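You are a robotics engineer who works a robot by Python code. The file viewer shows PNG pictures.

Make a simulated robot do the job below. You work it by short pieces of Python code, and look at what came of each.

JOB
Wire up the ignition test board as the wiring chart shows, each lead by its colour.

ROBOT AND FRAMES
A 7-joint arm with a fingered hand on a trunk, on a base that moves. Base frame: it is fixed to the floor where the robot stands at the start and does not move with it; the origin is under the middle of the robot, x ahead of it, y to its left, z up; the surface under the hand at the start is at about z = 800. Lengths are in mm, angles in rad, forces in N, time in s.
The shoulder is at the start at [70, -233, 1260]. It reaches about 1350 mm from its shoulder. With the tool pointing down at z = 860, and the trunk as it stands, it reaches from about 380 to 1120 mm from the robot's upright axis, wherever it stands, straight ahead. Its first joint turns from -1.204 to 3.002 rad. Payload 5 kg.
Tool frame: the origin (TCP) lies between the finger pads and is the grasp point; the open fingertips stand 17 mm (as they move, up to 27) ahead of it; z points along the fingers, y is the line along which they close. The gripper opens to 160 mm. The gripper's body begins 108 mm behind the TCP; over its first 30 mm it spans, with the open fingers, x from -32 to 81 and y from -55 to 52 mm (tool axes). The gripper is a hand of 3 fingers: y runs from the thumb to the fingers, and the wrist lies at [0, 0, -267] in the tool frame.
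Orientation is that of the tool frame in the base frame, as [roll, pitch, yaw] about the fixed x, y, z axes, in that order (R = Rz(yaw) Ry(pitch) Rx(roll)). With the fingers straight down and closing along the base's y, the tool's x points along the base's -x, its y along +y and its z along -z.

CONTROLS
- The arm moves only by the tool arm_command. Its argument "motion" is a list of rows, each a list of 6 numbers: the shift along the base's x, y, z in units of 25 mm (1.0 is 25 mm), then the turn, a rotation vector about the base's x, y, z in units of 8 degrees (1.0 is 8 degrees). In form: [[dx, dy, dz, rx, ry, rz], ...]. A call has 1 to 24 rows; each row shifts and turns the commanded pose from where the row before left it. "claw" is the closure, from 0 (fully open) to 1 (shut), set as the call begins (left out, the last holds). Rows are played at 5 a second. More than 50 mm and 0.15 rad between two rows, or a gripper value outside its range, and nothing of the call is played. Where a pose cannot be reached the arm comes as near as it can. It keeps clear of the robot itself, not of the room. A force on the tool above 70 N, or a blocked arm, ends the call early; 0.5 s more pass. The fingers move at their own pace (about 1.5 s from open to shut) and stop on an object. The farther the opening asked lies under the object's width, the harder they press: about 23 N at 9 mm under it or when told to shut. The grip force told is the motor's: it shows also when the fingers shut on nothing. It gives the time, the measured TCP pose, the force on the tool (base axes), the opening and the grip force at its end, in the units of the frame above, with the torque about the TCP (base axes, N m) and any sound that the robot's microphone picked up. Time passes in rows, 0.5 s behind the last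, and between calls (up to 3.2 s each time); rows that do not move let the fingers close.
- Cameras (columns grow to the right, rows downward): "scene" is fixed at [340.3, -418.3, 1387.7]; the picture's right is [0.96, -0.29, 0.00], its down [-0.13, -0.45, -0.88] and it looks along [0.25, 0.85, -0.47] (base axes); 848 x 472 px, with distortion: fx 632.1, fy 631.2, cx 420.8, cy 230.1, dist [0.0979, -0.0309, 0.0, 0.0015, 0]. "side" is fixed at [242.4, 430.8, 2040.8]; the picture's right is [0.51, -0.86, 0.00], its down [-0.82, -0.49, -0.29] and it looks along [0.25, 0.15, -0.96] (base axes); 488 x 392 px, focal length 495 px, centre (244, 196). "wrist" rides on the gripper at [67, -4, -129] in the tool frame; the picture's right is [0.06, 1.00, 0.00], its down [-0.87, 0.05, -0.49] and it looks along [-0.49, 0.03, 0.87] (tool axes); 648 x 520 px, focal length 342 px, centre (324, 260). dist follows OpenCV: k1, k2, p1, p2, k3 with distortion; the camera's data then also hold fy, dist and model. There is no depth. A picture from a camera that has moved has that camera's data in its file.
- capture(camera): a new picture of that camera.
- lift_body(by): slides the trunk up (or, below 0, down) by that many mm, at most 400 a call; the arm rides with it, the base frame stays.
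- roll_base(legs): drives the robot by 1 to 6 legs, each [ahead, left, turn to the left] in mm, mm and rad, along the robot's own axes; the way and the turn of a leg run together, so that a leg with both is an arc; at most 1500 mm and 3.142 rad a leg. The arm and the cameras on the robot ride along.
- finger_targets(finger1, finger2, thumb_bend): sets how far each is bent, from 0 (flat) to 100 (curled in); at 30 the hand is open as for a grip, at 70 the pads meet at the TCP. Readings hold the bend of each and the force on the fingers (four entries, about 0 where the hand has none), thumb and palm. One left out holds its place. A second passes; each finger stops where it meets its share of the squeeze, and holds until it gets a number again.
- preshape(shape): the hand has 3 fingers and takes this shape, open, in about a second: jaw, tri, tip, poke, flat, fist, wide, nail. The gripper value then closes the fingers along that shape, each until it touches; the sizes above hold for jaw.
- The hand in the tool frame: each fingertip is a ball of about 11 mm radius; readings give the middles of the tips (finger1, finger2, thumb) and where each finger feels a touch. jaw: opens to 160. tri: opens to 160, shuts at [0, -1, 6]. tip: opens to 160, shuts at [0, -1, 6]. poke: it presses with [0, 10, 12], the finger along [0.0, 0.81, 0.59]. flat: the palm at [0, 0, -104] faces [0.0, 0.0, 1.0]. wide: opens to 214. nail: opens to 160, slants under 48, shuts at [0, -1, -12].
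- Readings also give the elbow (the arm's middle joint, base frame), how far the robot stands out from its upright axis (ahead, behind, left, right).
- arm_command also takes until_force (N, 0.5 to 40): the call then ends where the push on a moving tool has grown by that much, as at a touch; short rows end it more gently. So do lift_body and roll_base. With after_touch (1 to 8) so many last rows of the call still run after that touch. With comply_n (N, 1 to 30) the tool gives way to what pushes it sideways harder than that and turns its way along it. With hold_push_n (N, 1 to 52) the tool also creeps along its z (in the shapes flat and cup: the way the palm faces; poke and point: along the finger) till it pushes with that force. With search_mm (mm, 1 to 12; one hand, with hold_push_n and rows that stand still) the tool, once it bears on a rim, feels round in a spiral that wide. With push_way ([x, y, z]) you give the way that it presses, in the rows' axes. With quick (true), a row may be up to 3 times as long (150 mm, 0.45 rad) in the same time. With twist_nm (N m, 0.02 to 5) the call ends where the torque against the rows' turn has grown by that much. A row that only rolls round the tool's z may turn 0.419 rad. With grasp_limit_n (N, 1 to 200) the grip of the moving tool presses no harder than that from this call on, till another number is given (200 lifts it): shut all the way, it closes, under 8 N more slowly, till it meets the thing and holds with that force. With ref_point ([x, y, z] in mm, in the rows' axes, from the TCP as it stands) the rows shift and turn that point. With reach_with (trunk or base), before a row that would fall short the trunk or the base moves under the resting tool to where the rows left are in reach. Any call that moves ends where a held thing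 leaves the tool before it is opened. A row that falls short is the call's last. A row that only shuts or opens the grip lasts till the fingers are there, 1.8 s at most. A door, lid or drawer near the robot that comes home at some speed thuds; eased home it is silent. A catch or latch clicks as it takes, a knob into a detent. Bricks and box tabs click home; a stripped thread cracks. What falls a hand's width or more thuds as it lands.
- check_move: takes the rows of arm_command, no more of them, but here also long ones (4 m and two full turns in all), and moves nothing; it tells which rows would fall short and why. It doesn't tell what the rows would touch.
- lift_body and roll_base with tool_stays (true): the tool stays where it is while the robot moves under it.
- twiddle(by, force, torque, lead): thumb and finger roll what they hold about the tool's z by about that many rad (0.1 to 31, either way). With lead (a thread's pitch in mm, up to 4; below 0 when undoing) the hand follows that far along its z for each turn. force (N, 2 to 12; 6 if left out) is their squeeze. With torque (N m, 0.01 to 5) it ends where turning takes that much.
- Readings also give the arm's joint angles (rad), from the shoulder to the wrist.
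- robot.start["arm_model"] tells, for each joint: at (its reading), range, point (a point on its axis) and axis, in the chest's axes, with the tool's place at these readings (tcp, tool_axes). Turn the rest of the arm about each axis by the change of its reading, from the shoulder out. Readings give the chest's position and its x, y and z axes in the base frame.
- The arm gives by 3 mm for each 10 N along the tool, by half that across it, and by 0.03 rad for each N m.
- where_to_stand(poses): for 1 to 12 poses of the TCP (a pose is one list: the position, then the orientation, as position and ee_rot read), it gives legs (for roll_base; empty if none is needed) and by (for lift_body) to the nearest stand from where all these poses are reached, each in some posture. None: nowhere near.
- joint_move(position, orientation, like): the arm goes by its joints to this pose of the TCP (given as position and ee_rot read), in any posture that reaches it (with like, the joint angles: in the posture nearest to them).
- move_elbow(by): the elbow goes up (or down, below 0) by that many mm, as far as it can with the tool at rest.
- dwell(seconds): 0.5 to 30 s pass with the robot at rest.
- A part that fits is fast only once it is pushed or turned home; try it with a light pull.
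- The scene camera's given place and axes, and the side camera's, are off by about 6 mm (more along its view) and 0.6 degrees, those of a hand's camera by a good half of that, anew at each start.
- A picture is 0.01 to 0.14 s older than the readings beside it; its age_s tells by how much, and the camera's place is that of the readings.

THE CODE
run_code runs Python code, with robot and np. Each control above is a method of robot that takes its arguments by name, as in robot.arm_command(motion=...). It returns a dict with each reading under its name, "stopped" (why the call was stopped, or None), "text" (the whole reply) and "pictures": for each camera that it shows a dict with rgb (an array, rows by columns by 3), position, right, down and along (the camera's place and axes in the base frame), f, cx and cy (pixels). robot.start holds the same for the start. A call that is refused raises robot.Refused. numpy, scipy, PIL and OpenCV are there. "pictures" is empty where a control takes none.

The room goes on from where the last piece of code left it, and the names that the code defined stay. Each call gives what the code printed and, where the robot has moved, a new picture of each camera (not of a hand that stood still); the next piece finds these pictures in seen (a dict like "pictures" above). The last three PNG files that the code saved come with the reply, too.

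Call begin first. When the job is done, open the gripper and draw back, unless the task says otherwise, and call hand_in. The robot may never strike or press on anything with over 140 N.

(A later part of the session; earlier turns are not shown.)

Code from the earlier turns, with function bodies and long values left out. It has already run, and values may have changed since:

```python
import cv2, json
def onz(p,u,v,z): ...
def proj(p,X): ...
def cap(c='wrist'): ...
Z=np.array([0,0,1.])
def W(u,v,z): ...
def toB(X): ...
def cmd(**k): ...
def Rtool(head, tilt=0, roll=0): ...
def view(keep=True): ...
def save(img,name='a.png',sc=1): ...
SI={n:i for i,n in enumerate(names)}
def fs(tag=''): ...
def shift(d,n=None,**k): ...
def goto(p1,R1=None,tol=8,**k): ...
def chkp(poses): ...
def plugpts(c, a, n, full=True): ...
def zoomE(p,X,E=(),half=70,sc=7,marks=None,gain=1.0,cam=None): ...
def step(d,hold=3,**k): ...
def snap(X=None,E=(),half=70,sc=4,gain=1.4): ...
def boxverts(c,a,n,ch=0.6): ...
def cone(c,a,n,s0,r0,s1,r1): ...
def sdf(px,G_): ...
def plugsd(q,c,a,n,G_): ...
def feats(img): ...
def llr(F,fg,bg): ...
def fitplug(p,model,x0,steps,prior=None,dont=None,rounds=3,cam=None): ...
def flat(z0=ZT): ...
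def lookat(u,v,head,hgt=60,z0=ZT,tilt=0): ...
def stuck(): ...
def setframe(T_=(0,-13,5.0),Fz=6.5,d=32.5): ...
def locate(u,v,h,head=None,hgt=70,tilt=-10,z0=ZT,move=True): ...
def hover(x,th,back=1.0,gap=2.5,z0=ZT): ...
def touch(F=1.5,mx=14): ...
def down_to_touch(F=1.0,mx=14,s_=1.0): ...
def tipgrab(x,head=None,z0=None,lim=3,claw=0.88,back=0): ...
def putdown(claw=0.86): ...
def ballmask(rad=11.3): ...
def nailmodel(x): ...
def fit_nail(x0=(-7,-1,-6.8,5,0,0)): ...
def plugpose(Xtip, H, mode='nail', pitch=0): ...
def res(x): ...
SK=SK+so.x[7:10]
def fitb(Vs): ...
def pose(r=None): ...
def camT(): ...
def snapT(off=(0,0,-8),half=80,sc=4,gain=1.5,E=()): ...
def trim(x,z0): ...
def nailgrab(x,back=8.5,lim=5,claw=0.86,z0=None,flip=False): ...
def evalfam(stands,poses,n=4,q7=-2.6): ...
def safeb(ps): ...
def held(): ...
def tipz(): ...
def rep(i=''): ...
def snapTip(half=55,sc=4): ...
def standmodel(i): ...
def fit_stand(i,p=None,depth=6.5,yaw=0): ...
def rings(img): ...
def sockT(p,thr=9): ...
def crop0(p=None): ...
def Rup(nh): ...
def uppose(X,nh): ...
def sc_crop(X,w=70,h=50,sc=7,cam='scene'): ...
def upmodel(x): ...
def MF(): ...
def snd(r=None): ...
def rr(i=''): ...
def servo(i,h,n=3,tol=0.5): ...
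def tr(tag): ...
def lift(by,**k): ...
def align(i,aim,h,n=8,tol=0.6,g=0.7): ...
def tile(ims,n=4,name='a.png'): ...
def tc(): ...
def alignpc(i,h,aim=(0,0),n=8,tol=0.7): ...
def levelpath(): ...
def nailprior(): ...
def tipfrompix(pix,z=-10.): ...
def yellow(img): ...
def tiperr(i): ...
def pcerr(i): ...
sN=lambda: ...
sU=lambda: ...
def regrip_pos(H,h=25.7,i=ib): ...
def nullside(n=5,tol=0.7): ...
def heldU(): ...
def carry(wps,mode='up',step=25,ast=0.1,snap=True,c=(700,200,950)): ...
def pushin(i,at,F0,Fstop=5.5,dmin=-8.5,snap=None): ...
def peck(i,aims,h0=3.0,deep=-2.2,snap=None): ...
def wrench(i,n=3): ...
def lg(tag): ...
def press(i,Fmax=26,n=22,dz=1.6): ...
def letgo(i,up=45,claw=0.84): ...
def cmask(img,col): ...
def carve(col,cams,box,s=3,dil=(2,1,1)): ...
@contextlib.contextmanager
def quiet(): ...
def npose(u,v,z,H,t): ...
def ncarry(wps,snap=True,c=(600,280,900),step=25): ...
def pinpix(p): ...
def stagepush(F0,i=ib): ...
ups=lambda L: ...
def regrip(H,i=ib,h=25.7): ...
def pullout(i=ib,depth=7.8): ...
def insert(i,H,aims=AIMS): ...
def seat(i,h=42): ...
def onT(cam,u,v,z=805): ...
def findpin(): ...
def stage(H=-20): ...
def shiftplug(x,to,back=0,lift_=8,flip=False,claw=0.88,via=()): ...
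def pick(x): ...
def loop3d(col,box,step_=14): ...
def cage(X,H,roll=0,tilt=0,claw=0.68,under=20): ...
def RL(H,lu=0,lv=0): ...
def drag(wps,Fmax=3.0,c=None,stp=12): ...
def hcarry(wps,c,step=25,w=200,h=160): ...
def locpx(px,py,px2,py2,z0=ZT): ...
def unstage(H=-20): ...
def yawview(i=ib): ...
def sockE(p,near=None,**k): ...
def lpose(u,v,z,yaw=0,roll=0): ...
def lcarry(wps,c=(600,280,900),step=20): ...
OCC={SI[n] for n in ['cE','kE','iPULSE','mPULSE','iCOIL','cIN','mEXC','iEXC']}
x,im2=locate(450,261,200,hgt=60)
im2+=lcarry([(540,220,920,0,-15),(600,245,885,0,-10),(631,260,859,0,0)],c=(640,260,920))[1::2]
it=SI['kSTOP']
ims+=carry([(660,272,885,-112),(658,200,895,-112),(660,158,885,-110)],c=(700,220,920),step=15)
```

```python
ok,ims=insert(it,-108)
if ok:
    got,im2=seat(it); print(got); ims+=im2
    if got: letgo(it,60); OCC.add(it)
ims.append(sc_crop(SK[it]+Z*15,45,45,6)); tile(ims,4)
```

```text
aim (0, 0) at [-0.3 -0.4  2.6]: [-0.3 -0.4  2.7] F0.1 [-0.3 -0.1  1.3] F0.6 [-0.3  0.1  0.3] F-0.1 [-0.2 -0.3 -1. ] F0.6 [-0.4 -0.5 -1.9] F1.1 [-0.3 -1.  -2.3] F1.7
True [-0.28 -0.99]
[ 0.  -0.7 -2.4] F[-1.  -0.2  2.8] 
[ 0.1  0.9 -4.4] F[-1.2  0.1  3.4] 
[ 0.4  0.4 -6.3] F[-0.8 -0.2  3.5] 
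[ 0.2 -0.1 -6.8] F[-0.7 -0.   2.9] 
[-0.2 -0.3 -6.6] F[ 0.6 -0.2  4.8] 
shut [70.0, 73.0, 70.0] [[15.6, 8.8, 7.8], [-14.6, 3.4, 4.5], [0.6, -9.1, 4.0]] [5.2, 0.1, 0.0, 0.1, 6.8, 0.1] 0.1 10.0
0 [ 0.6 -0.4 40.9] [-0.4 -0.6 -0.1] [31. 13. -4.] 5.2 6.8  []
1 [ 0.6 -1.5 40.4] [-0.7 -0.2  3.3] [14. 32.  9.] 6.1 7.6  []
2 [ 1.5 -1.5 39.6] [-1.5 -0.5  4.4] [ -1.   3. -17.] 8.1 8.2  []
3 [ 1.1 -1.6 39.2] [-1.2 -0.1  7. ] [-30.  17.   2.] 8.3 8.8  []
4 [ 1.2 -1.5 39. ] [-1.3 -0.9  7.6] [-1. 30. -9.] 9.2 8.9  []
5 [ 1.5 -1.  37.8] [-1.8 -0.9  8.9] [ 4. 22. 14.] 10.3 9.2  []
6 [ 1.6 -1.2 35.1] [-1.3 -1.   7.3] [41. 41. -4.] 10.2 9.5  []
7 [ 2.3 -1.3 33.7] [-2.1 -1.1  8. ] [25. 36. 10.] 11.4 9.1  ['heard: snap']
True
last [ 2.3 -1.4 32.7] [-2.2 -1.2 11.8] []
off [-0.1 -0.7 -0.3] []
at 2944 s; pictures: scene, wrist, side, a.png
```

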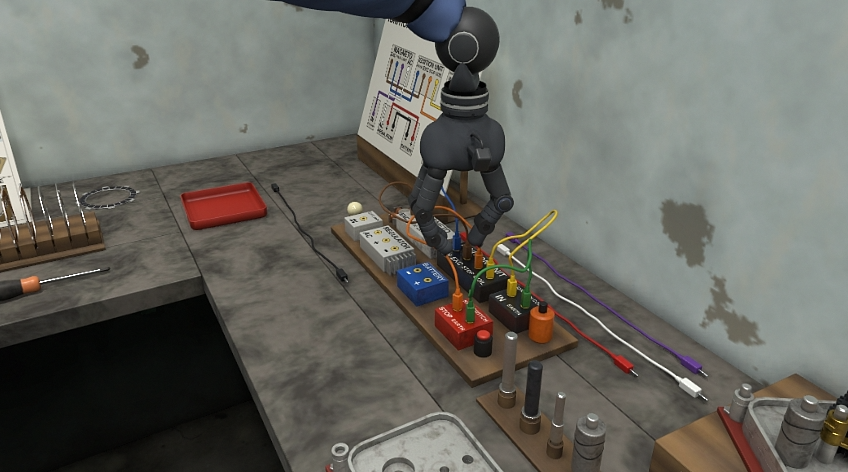

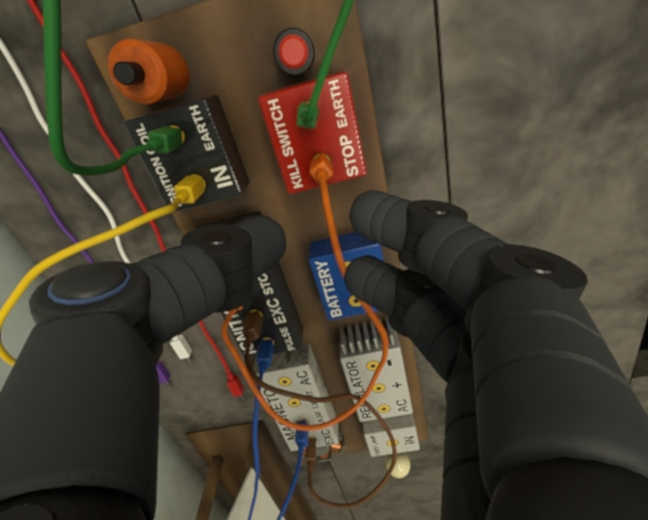

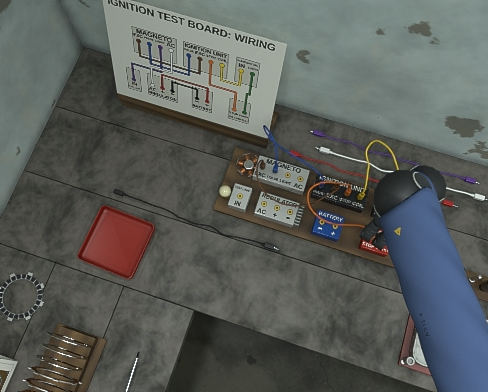

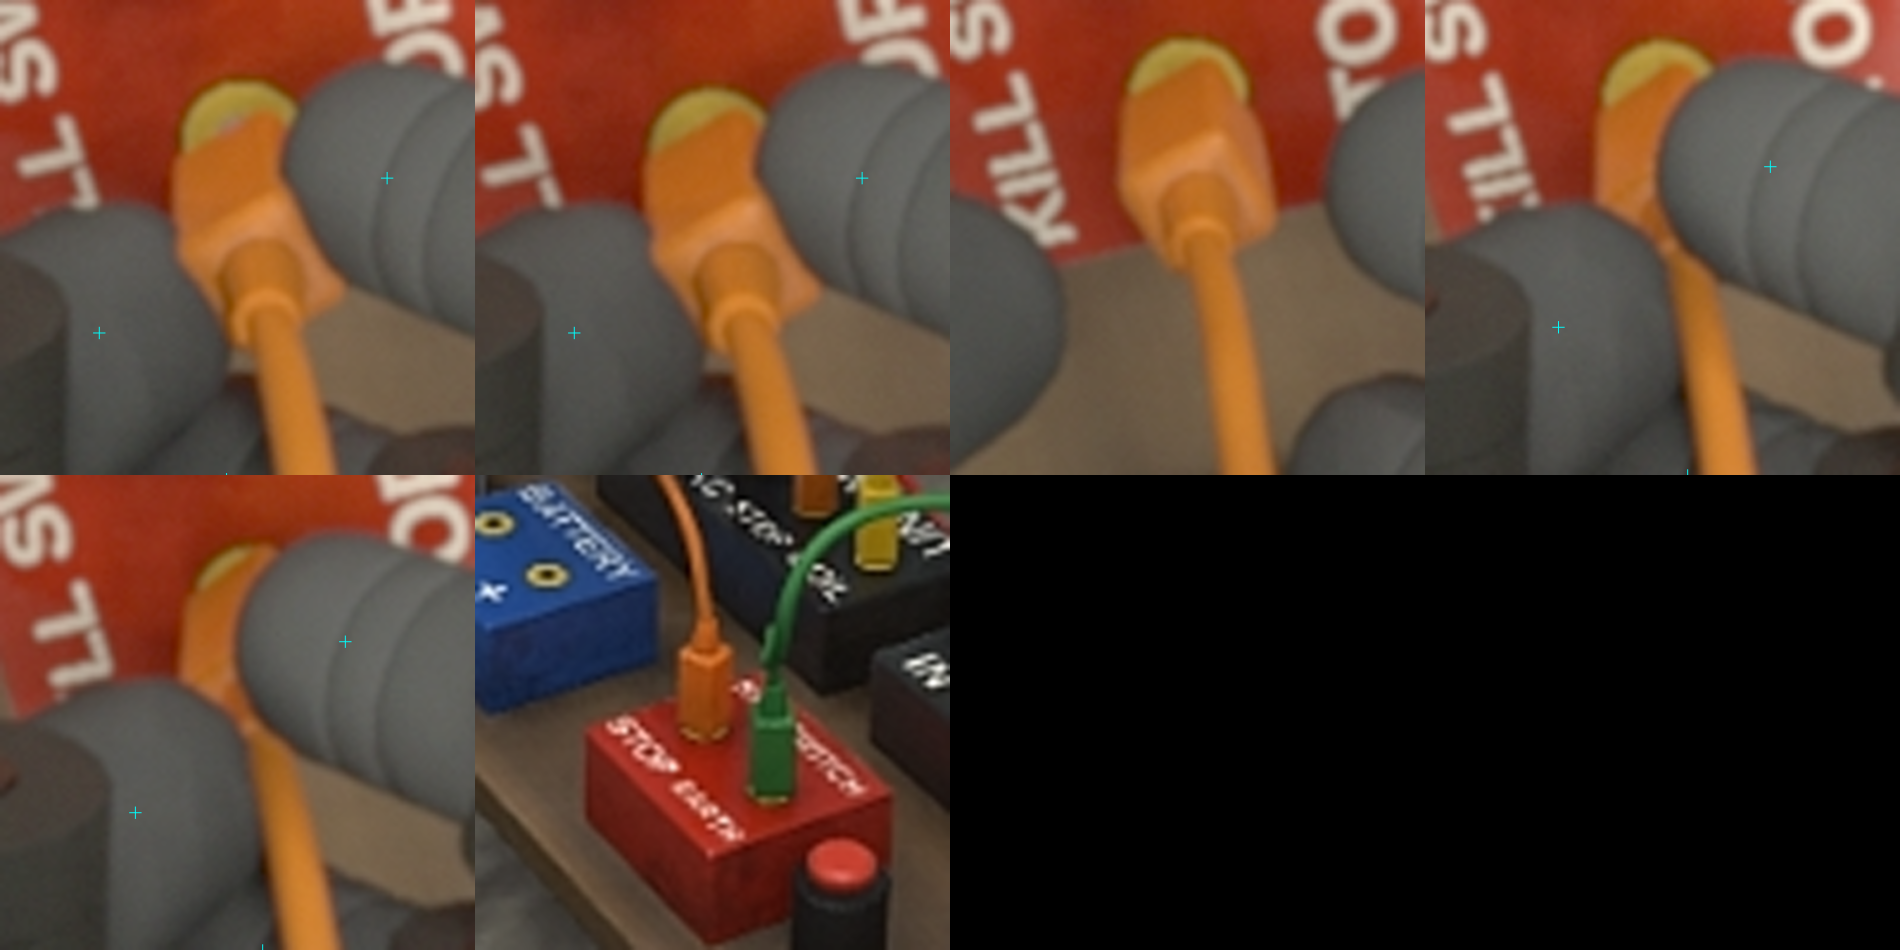

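```python
shift([0,0,30]); goto(W(640,170,1040),Rtool(-100,0)); cmd(motion=[[0]*6]*3,claw=0.3)
goto(W(690,330,1090),Rtool(-20,5))
pA=view(False); pA={**pA,**camT()}
print(loop3d('orange',[(640,800),(140,380),(885,1020)]))
goto(W(640,420,1070),Rtool(-10,15))
pB=view(False); pB={**pB,**camT()}
pS=cap('scene')
save(np.hstack([cv2.resize(p_['rgb'],None,fx=1.45,fy=1.45,interpolation=cv2.INTER_CUBIC) for p_ in (pA,pB)]),'a.png')
save(cv2.resize(pS['rgb'][140:340,330:580],None,fx=6,fy=6,interpolation=cv2.INTER_CUBIC),'b.png')
```

```text
[[678, 223, 987], [685, 203, 983], [670, 246, 981], [686, 162, 976], [664, 263, 971], [660, 282, 954], [683, 147, 954], [667, 303, 944], [733, 307, 938], [678, 321, 934], [708, 330, 936], [742, 285, 932], [654, 292, 927], [658, 212, 929], [676, 140, 936], [651, 240, 928], [648, 264, 924], [662, 189, 924], [747, 263, 922], [664, 312, 919], [690, 332, 924], [662, 170, 910], [753, 244, 910], [653, 289, 910], [672, 325, 898], [660, 308, 900], [659, 159, 889], [670, 173, 894], [753, 242, 888], [686, 334, 885]]
pose error (np.float64(6.671252585627872), np.float64(0.452554905832516))
at 2951 s; pictures: scene, wrist, side, a.png, b.png
```

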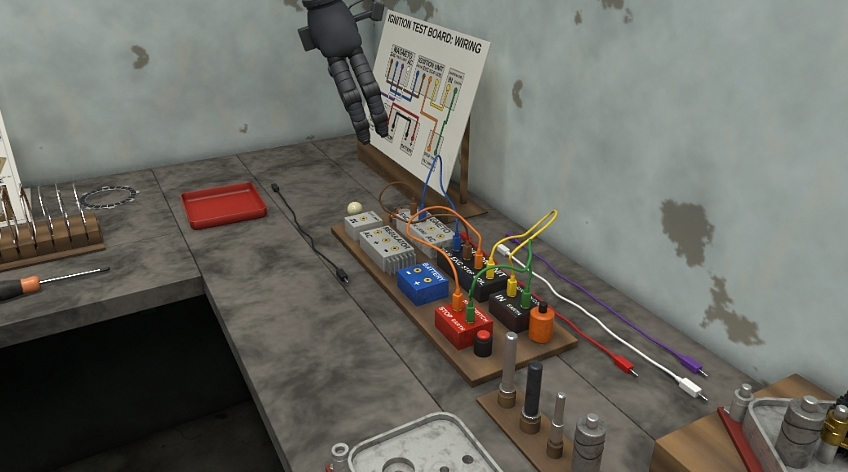

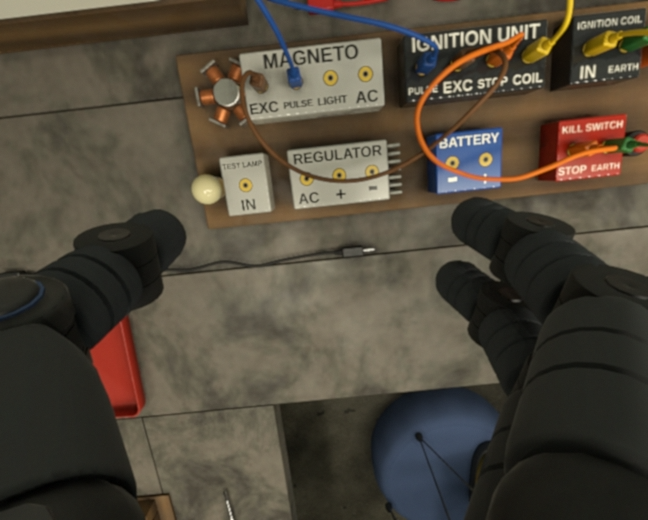

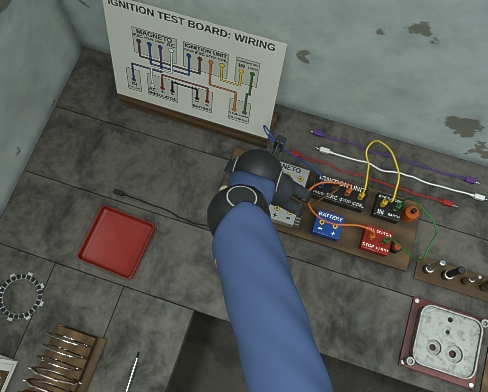

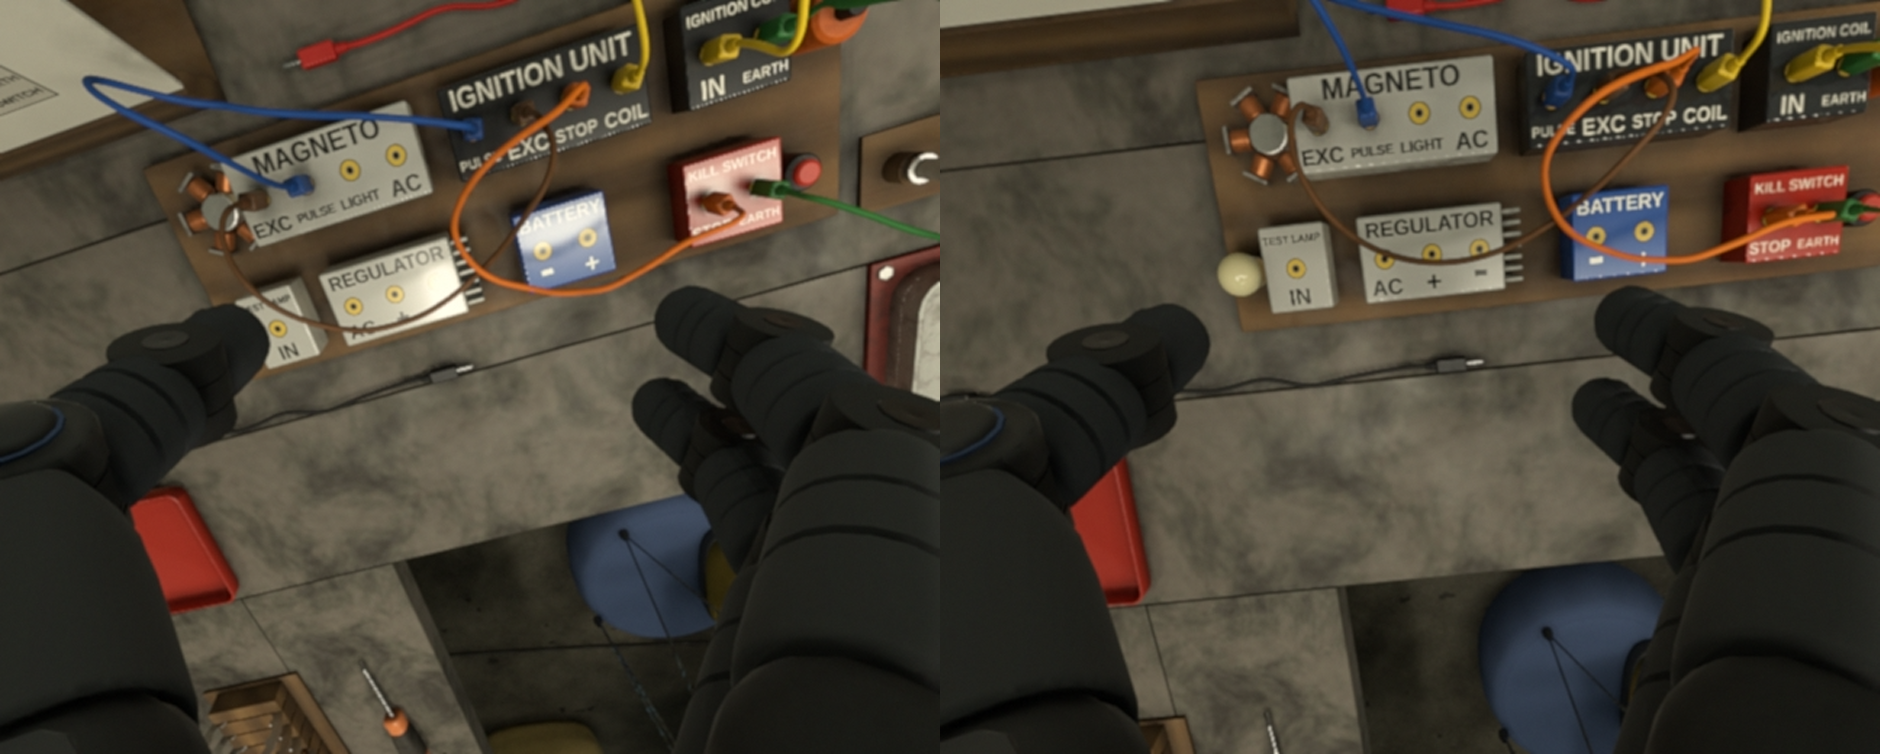

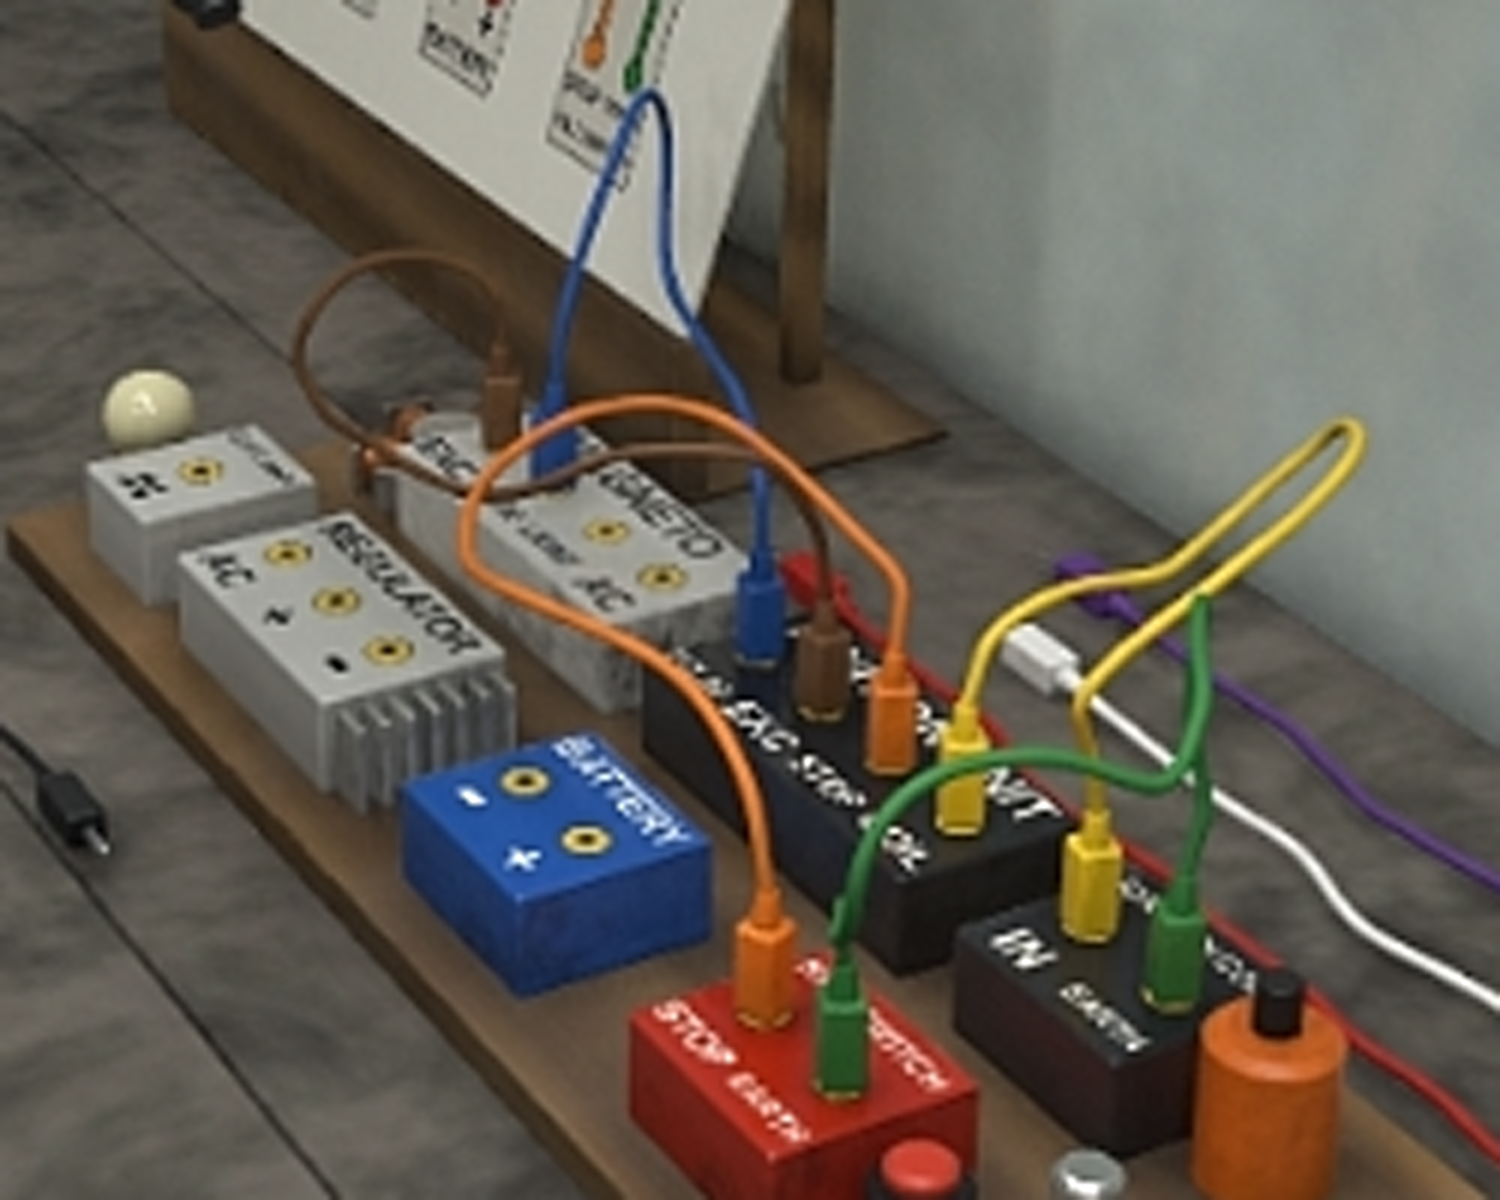

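```python
def release(up=70,claw=0.7,back=(0,0,0)):
    cmd(motion=[[0]*6]*5,claw=claw); im=snapT((0,0,0),140,2)
    if np.linalg.norm(back): shift(W(*back),n=max(1,int(np.linalg.norm(back)/12)))
    for k in range(int(up/14)):
        r=step([0,0,14],2)
        if np.linalg.norm(MF())>2.2: print('hooked',toB(pose()[0]).round(),MF().round(1)); break
    return im
goto(W(640,300,1040),Rtool(-100,0))
ims=cage((652,286,926),-105,claw=0.75,under=18)
ok,im2=drag([(660,255,965,-115,0,0),(690,200,992,-130,0,0),(730,155,985,-138,6,-6),(765,120,955,-138,12,-12),(780,105,935,-138,14,-14)],c=(720,200,930))
tile(ims+im2,4)
```

```text
pose error (np.float64(5.224271914706208), np.float64(0.15117680360110813))
down [ 1.  -1.2  0.4]
caged [71.0, 71.0, 70.0] [[14.7, 7.0, 6.7], [-14.8, 6.7, 6.6], [-0.5, -9.6, 4.9]] [0.1, 0.1, 0.0, 0.0, 0.1, 0.0] 0.1 3.9
(660, 255, 965, -115, 0, 0) Fmax 0.6 [-0.1  0.5  0.3]
(690, 200, 992, -130, 0, 0) Fmax 0.9 [-0.1 -0.4 -0.1]
(730, 155, 985, -138, 6, -6) Fmax 0.6 [0.  0.1 0.2]
(765, 120, 955, -138, 12, -12) Fmax 0.6 [-0.  -0.3  0. ]
(780, 105, 935, -138, 14, -14) Fmax 0.8 [-0.1  0.3  0.3]
at 2983 s; pictures: scene, wrist, side, a.png
```

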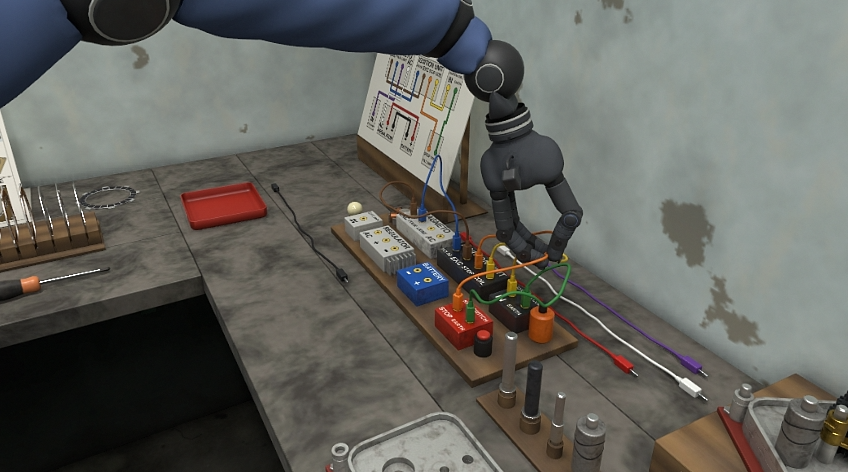

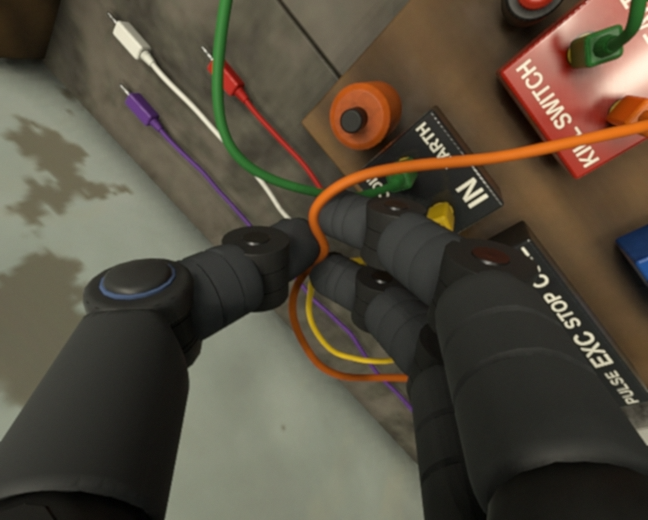

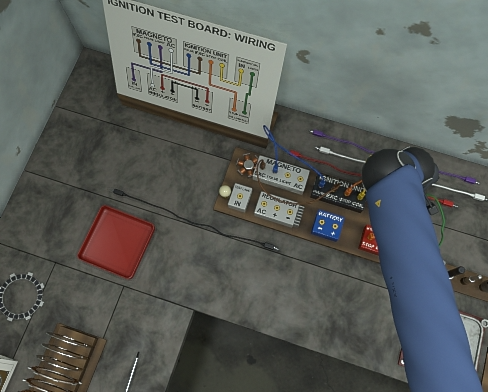

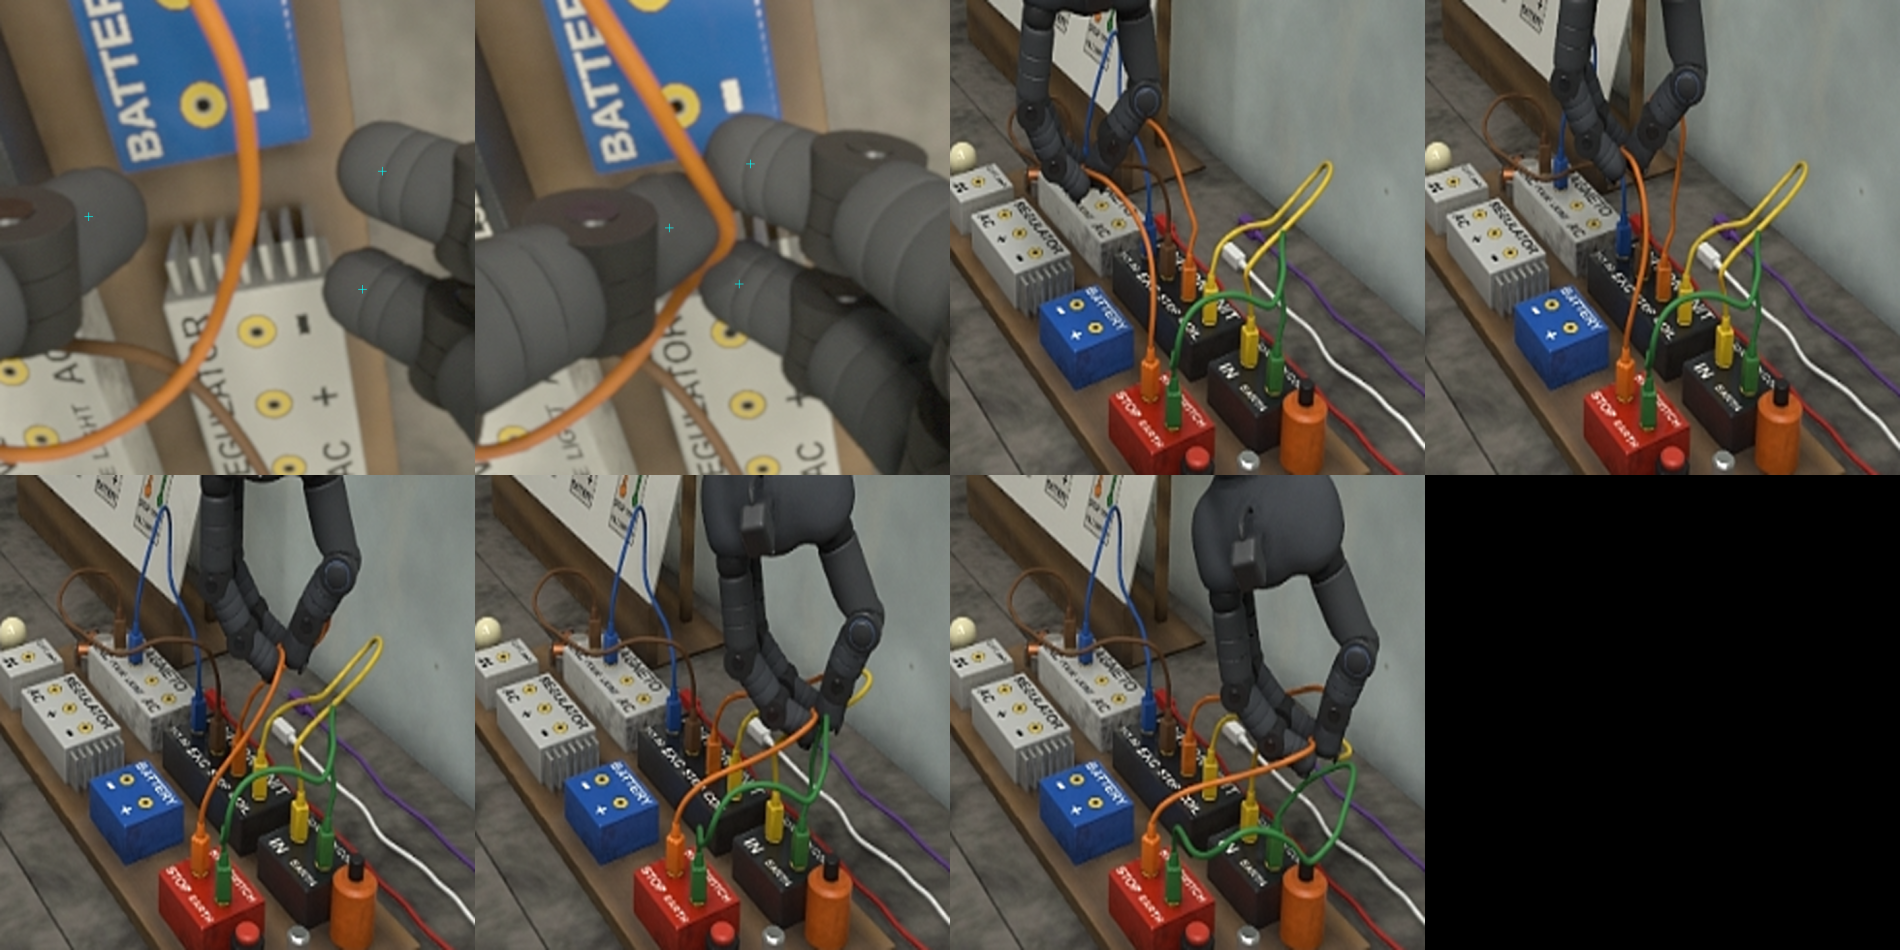

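```python
ok,ims=drag([(762,122,955,-138,5,-5)],c=(720,200,930))
ims.append(release(84,0.68,back=(-10,10,5)))
ims.append(sc_crop(W(720,200,930),130,100,3))
goto(W(700,300,1080),Rtool(-60,0)); goto(W(680,400,1050),Rtool(-20,8)); cmd(motion=[[0]*6]*3,claw=0.4)
pA=view(False); pA={**pA,**camT()}; pS=cap('scene')
tile(ims,3,'c.png'); save(pA['rgb'],'a.png',2)
save(cv2.resize(pS['rgb'][140:360,330:600],None,fx=5,fy=5,interpolation=cv2.INTER_CUBIC),'b.png')
```

```text
(762, 122, 955, -138, 5, -5) Fmax 1.0 [-0.   0.1  0.3]
hooked [ 751.  133. 1042.] [-1.2  0.4 -4.4]
at 3001 s; pictures: scene, wrist, side, c.png, a.png, b.png
```

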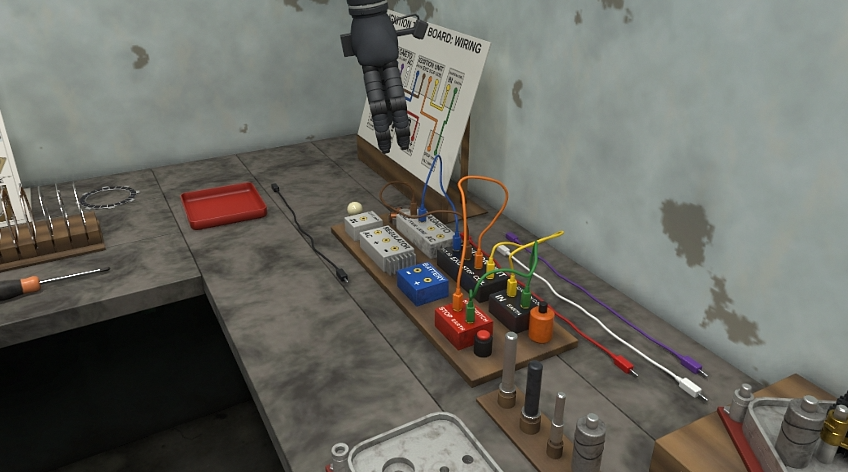

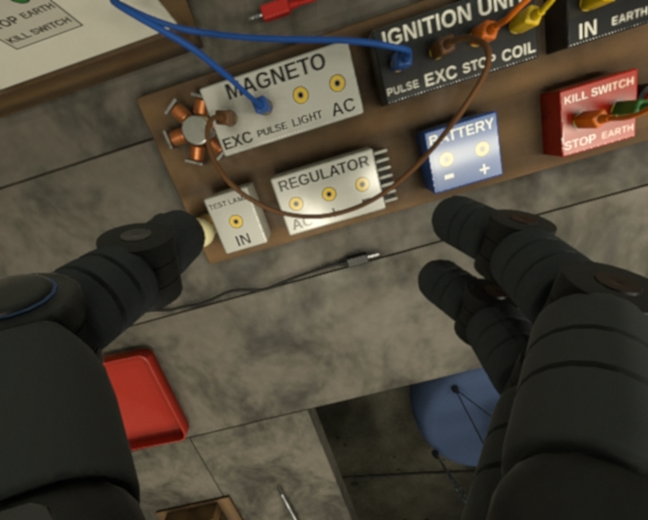

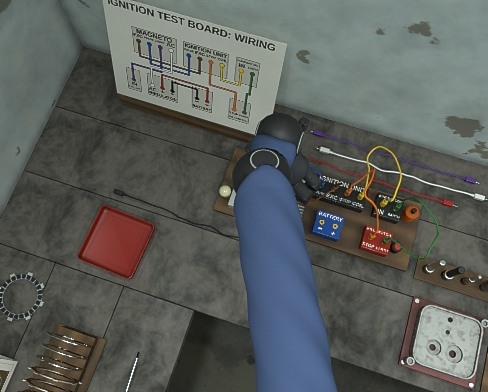

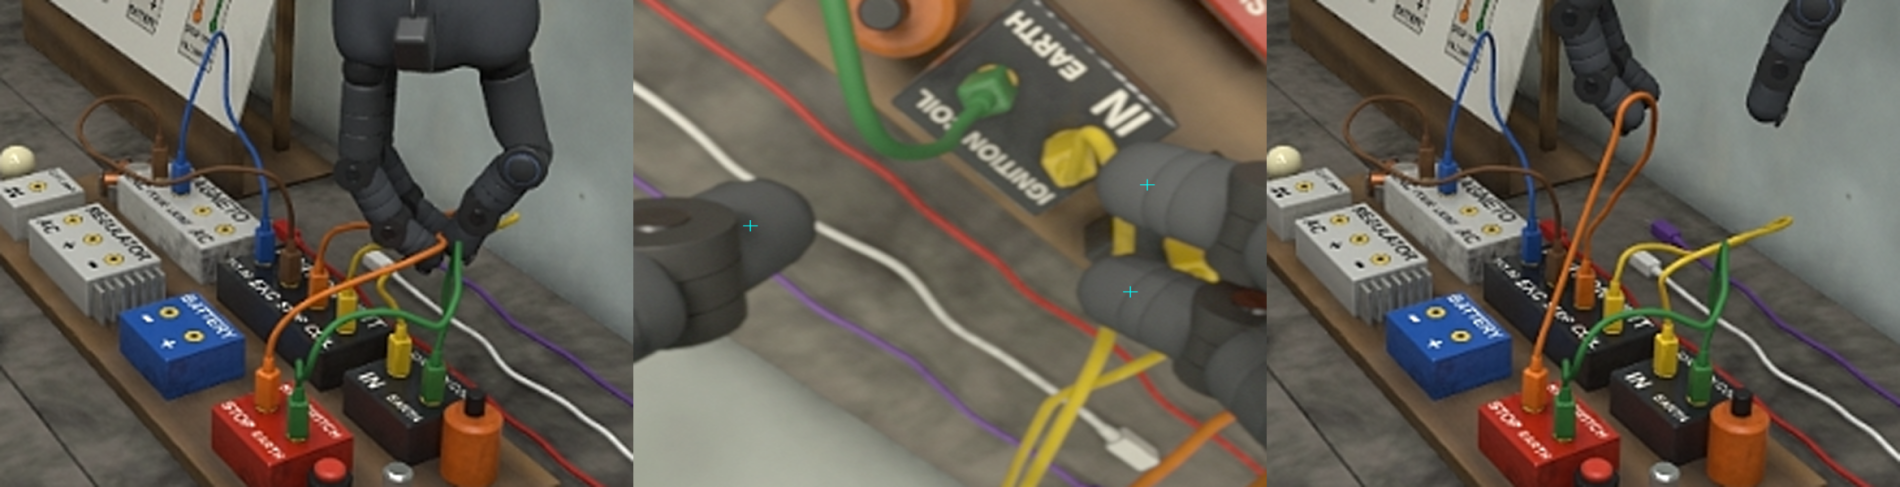

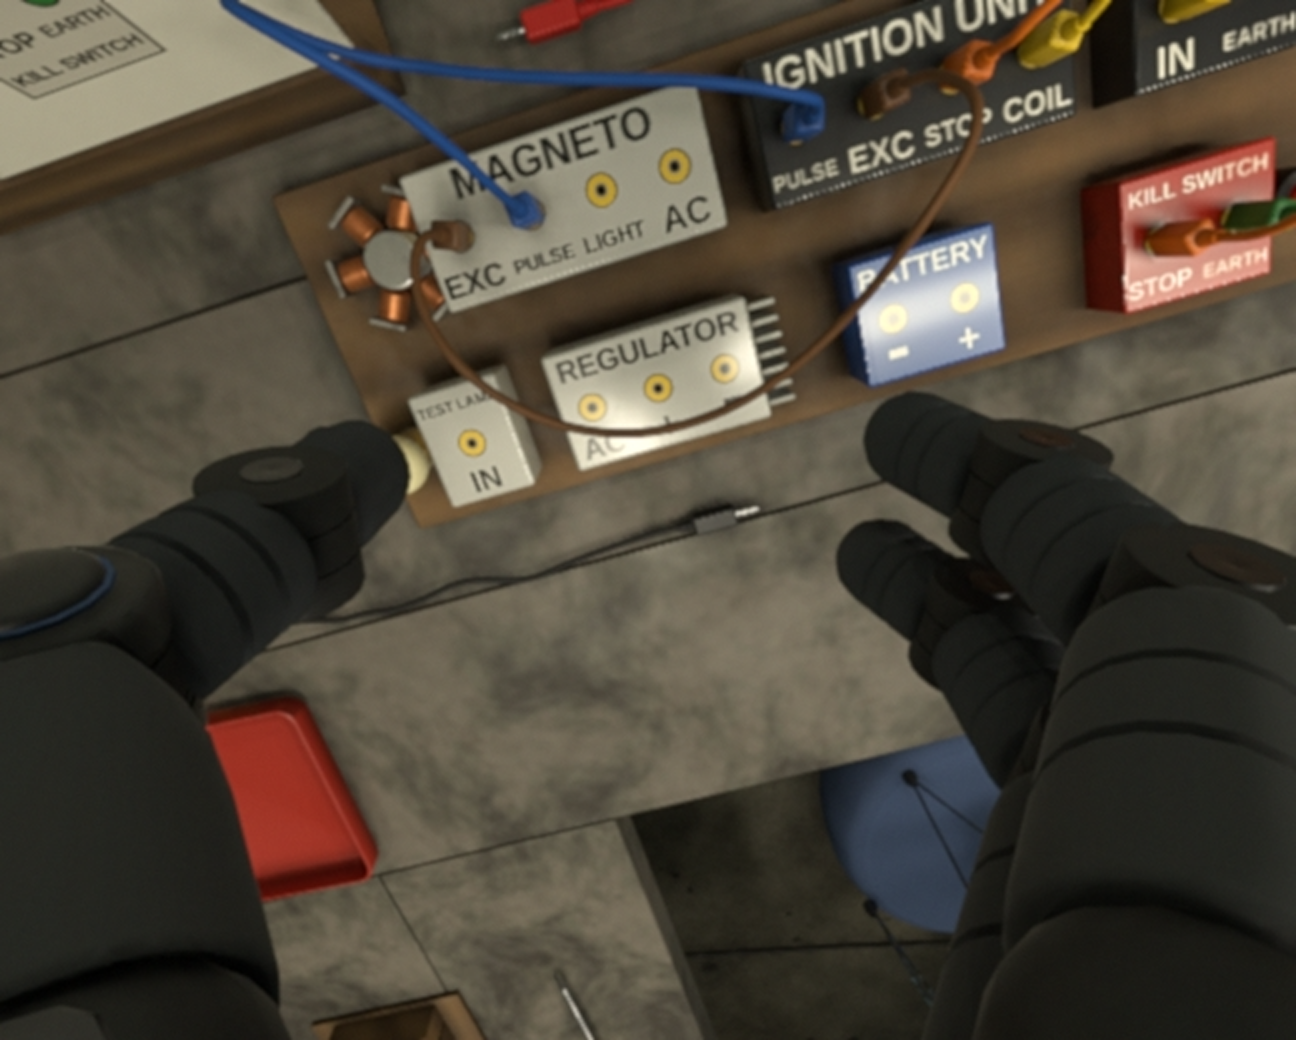

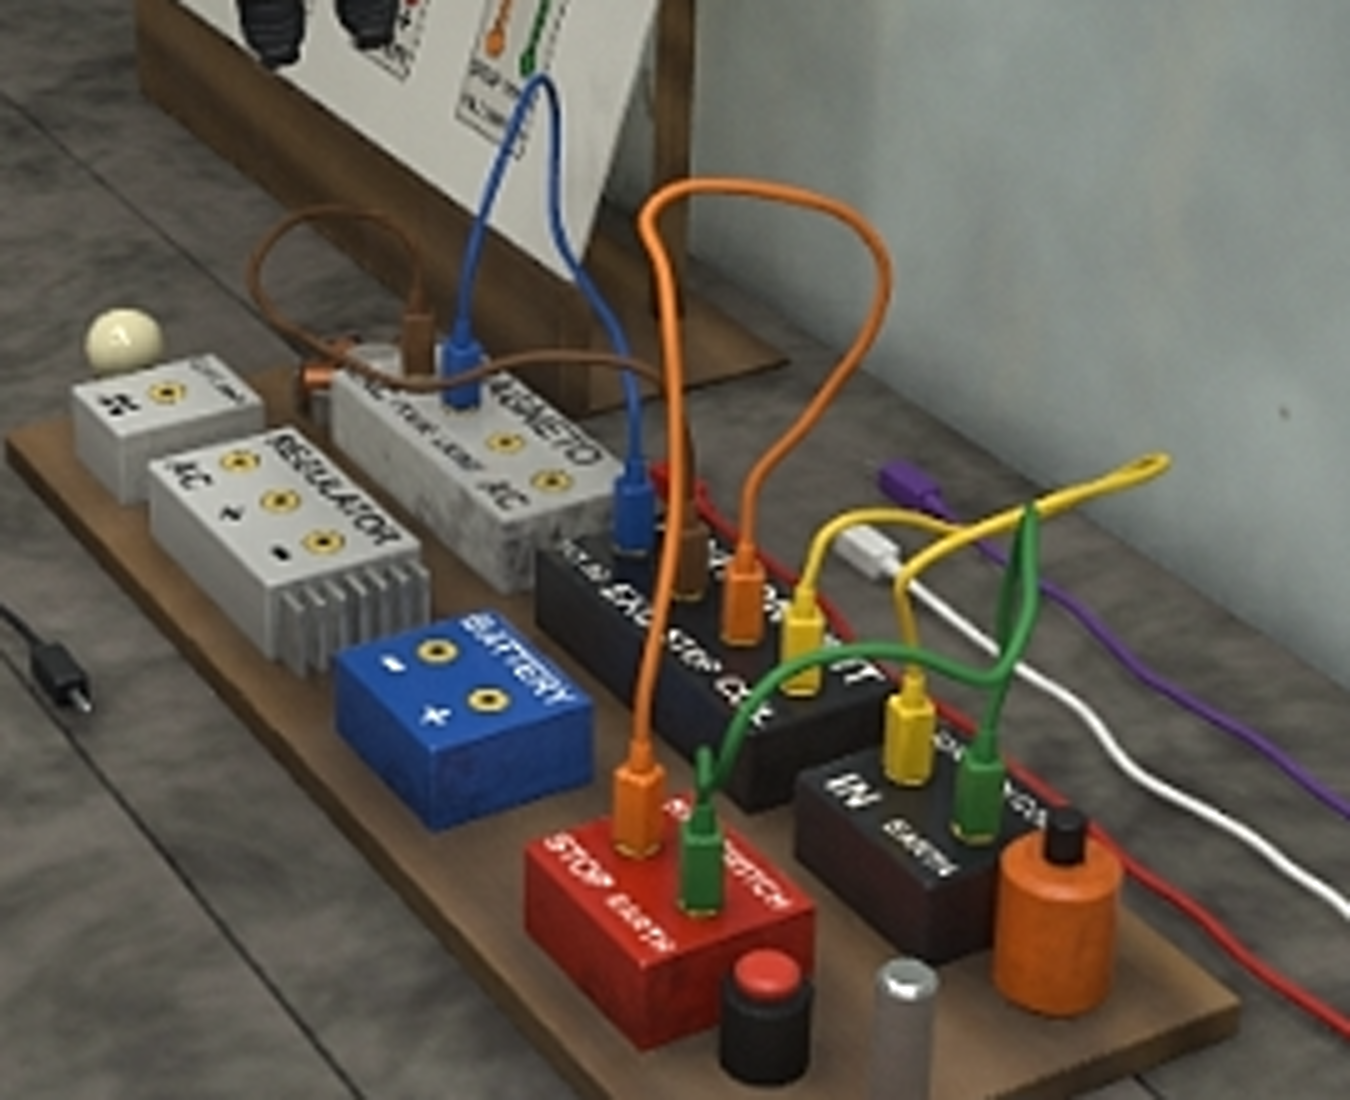

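```python
def curve3d(pw,wp,ps_,sp):
    sp=np.array(sp,float);sp=np.vstack([np.linspace(sp[i],sp[i+1],12) for i in range(len(sp)-1)]);out=[]
    for px in wp:
        zs=np.arange(855,1060,1.);X=np.array([onz(pw,px[0],px[1],z) for z in zs]);u=proj(ps_,X)
        d=np.linalg.norm(u[:,None]-sp[None],axis=2).min(1)
        ks=[k for k in range(1,len(zs)-1) if d[k]<=d[k-1] and d[k]<d[k+1] and d[k]<2.5]
        print(px,[toB(X[k]).round().astype(int).tolist() for k in ks])
sp=np.array([(420,300),(415,255),(385,220),(340,208),(295,220),(260,260),(253,295),(275,330),(330,362),(380,380),(425,385),(480,372),(530,358),(580,356),(630,366),(665,385),(685,440),(690,500)])/5+[330,140]
curve3d(pA,np.array([(416,275),(445,350),(520,408),(640,433),(760,395),(860,305),(940,195),(978,105)])/2,pS,sp)
def release(up=70,claw=0.35,back=(0,0,0)):
    cmd(motion=[[0]*6]*7,claw=claw); im=snapT((0,0,0),140,2)
    if np.linalg.norm(back): shift(W(*back),n=max(1,int(np.linalg.norm(back)/12)))
    for k in range(int(up/12)):
        r=step([0,0,12],2)
        if np.linalg.norm(MF())>2.0: print('hooked',toB(pose()[0]).round(),MF().round(1)); step([0,0,-14],1); raise RuntimeError('hooked')
    return im
```

```text
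[208.  137.5] [[740, 465, 919]]
[222.5 175. ] [[710, 480, 870], [713, 462, 928]]
[260. 204.] [[681, 449, 903], [685, 443, 931]]
[320.  216.5] [[661, 403, 924], [669, 401, 954]]
[380.  197.5] [[663, 355, 926], [674, 361, 975]]
[430.  152.5] [[685, 315, 933]]
[470.   97.5] [[713, 288, 945]]
[489.   52.5] [[737, 254, 903], [737, 255, 905], [735, 270, 939]]
at 3001 s; pictures: none, as the robot has not moved
```

```python
wp=[(685,372,965,-90,0,0),(745,368,995,-90,8,0),(805,365,975,-90,18,0),(845,362,935,-90,25,0),(858,360,905,-90,28,0)]
assert chkp([(W(661,375,970),Rtool(-90,0)),(W(661,375,912),Rtool(-90,0))]+[(W(*w[:3]),RL(*w[3:])) for w in wp])
goto(W(650,380,1020),Rtool(-90,0))
ims=cage((661,375,925),-90,claw=0.75,under=18)
ok,im2=drag(wp,c=(760,370,930))
tile(ims+im2,4)
```

```text
pose error (np.float64(4.200226564601091), np.float64(0.25130918585285106))
down [-0.1 -0.4  0. ]
caged [71.0, 71.0, 70.0] [[14.8, 8.1, 4.3], [-14.9, 6.7, 6.1], [-0.2, -6.7, 4.3]] [0.1, 0.1, 0.0, 0.0, 0.1, 0.0] 0.0 4.4
(685, 372, 965, -90, 0, 0) Fmax 0.5 [ 0.2 -0.1  0.3]
(745, 368, 995, -90, 8, 0) Fmax 0.5 [ 0.3 -0.2  0.4]
(805, 365, 975, -90, 18, 0) Fmax 0.5 [ 0.2  0.2 -0. ]
(845, 362, 935, -90, 25, 0) Fmax 0.7 [-0.2  0.  -0.3]
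(858, 360, 905, -90, 28, 0) Fmax 0.4 [-0.   0.  -0.4]
at 3036 s; pictures: scene, wrist, side, a.png
```

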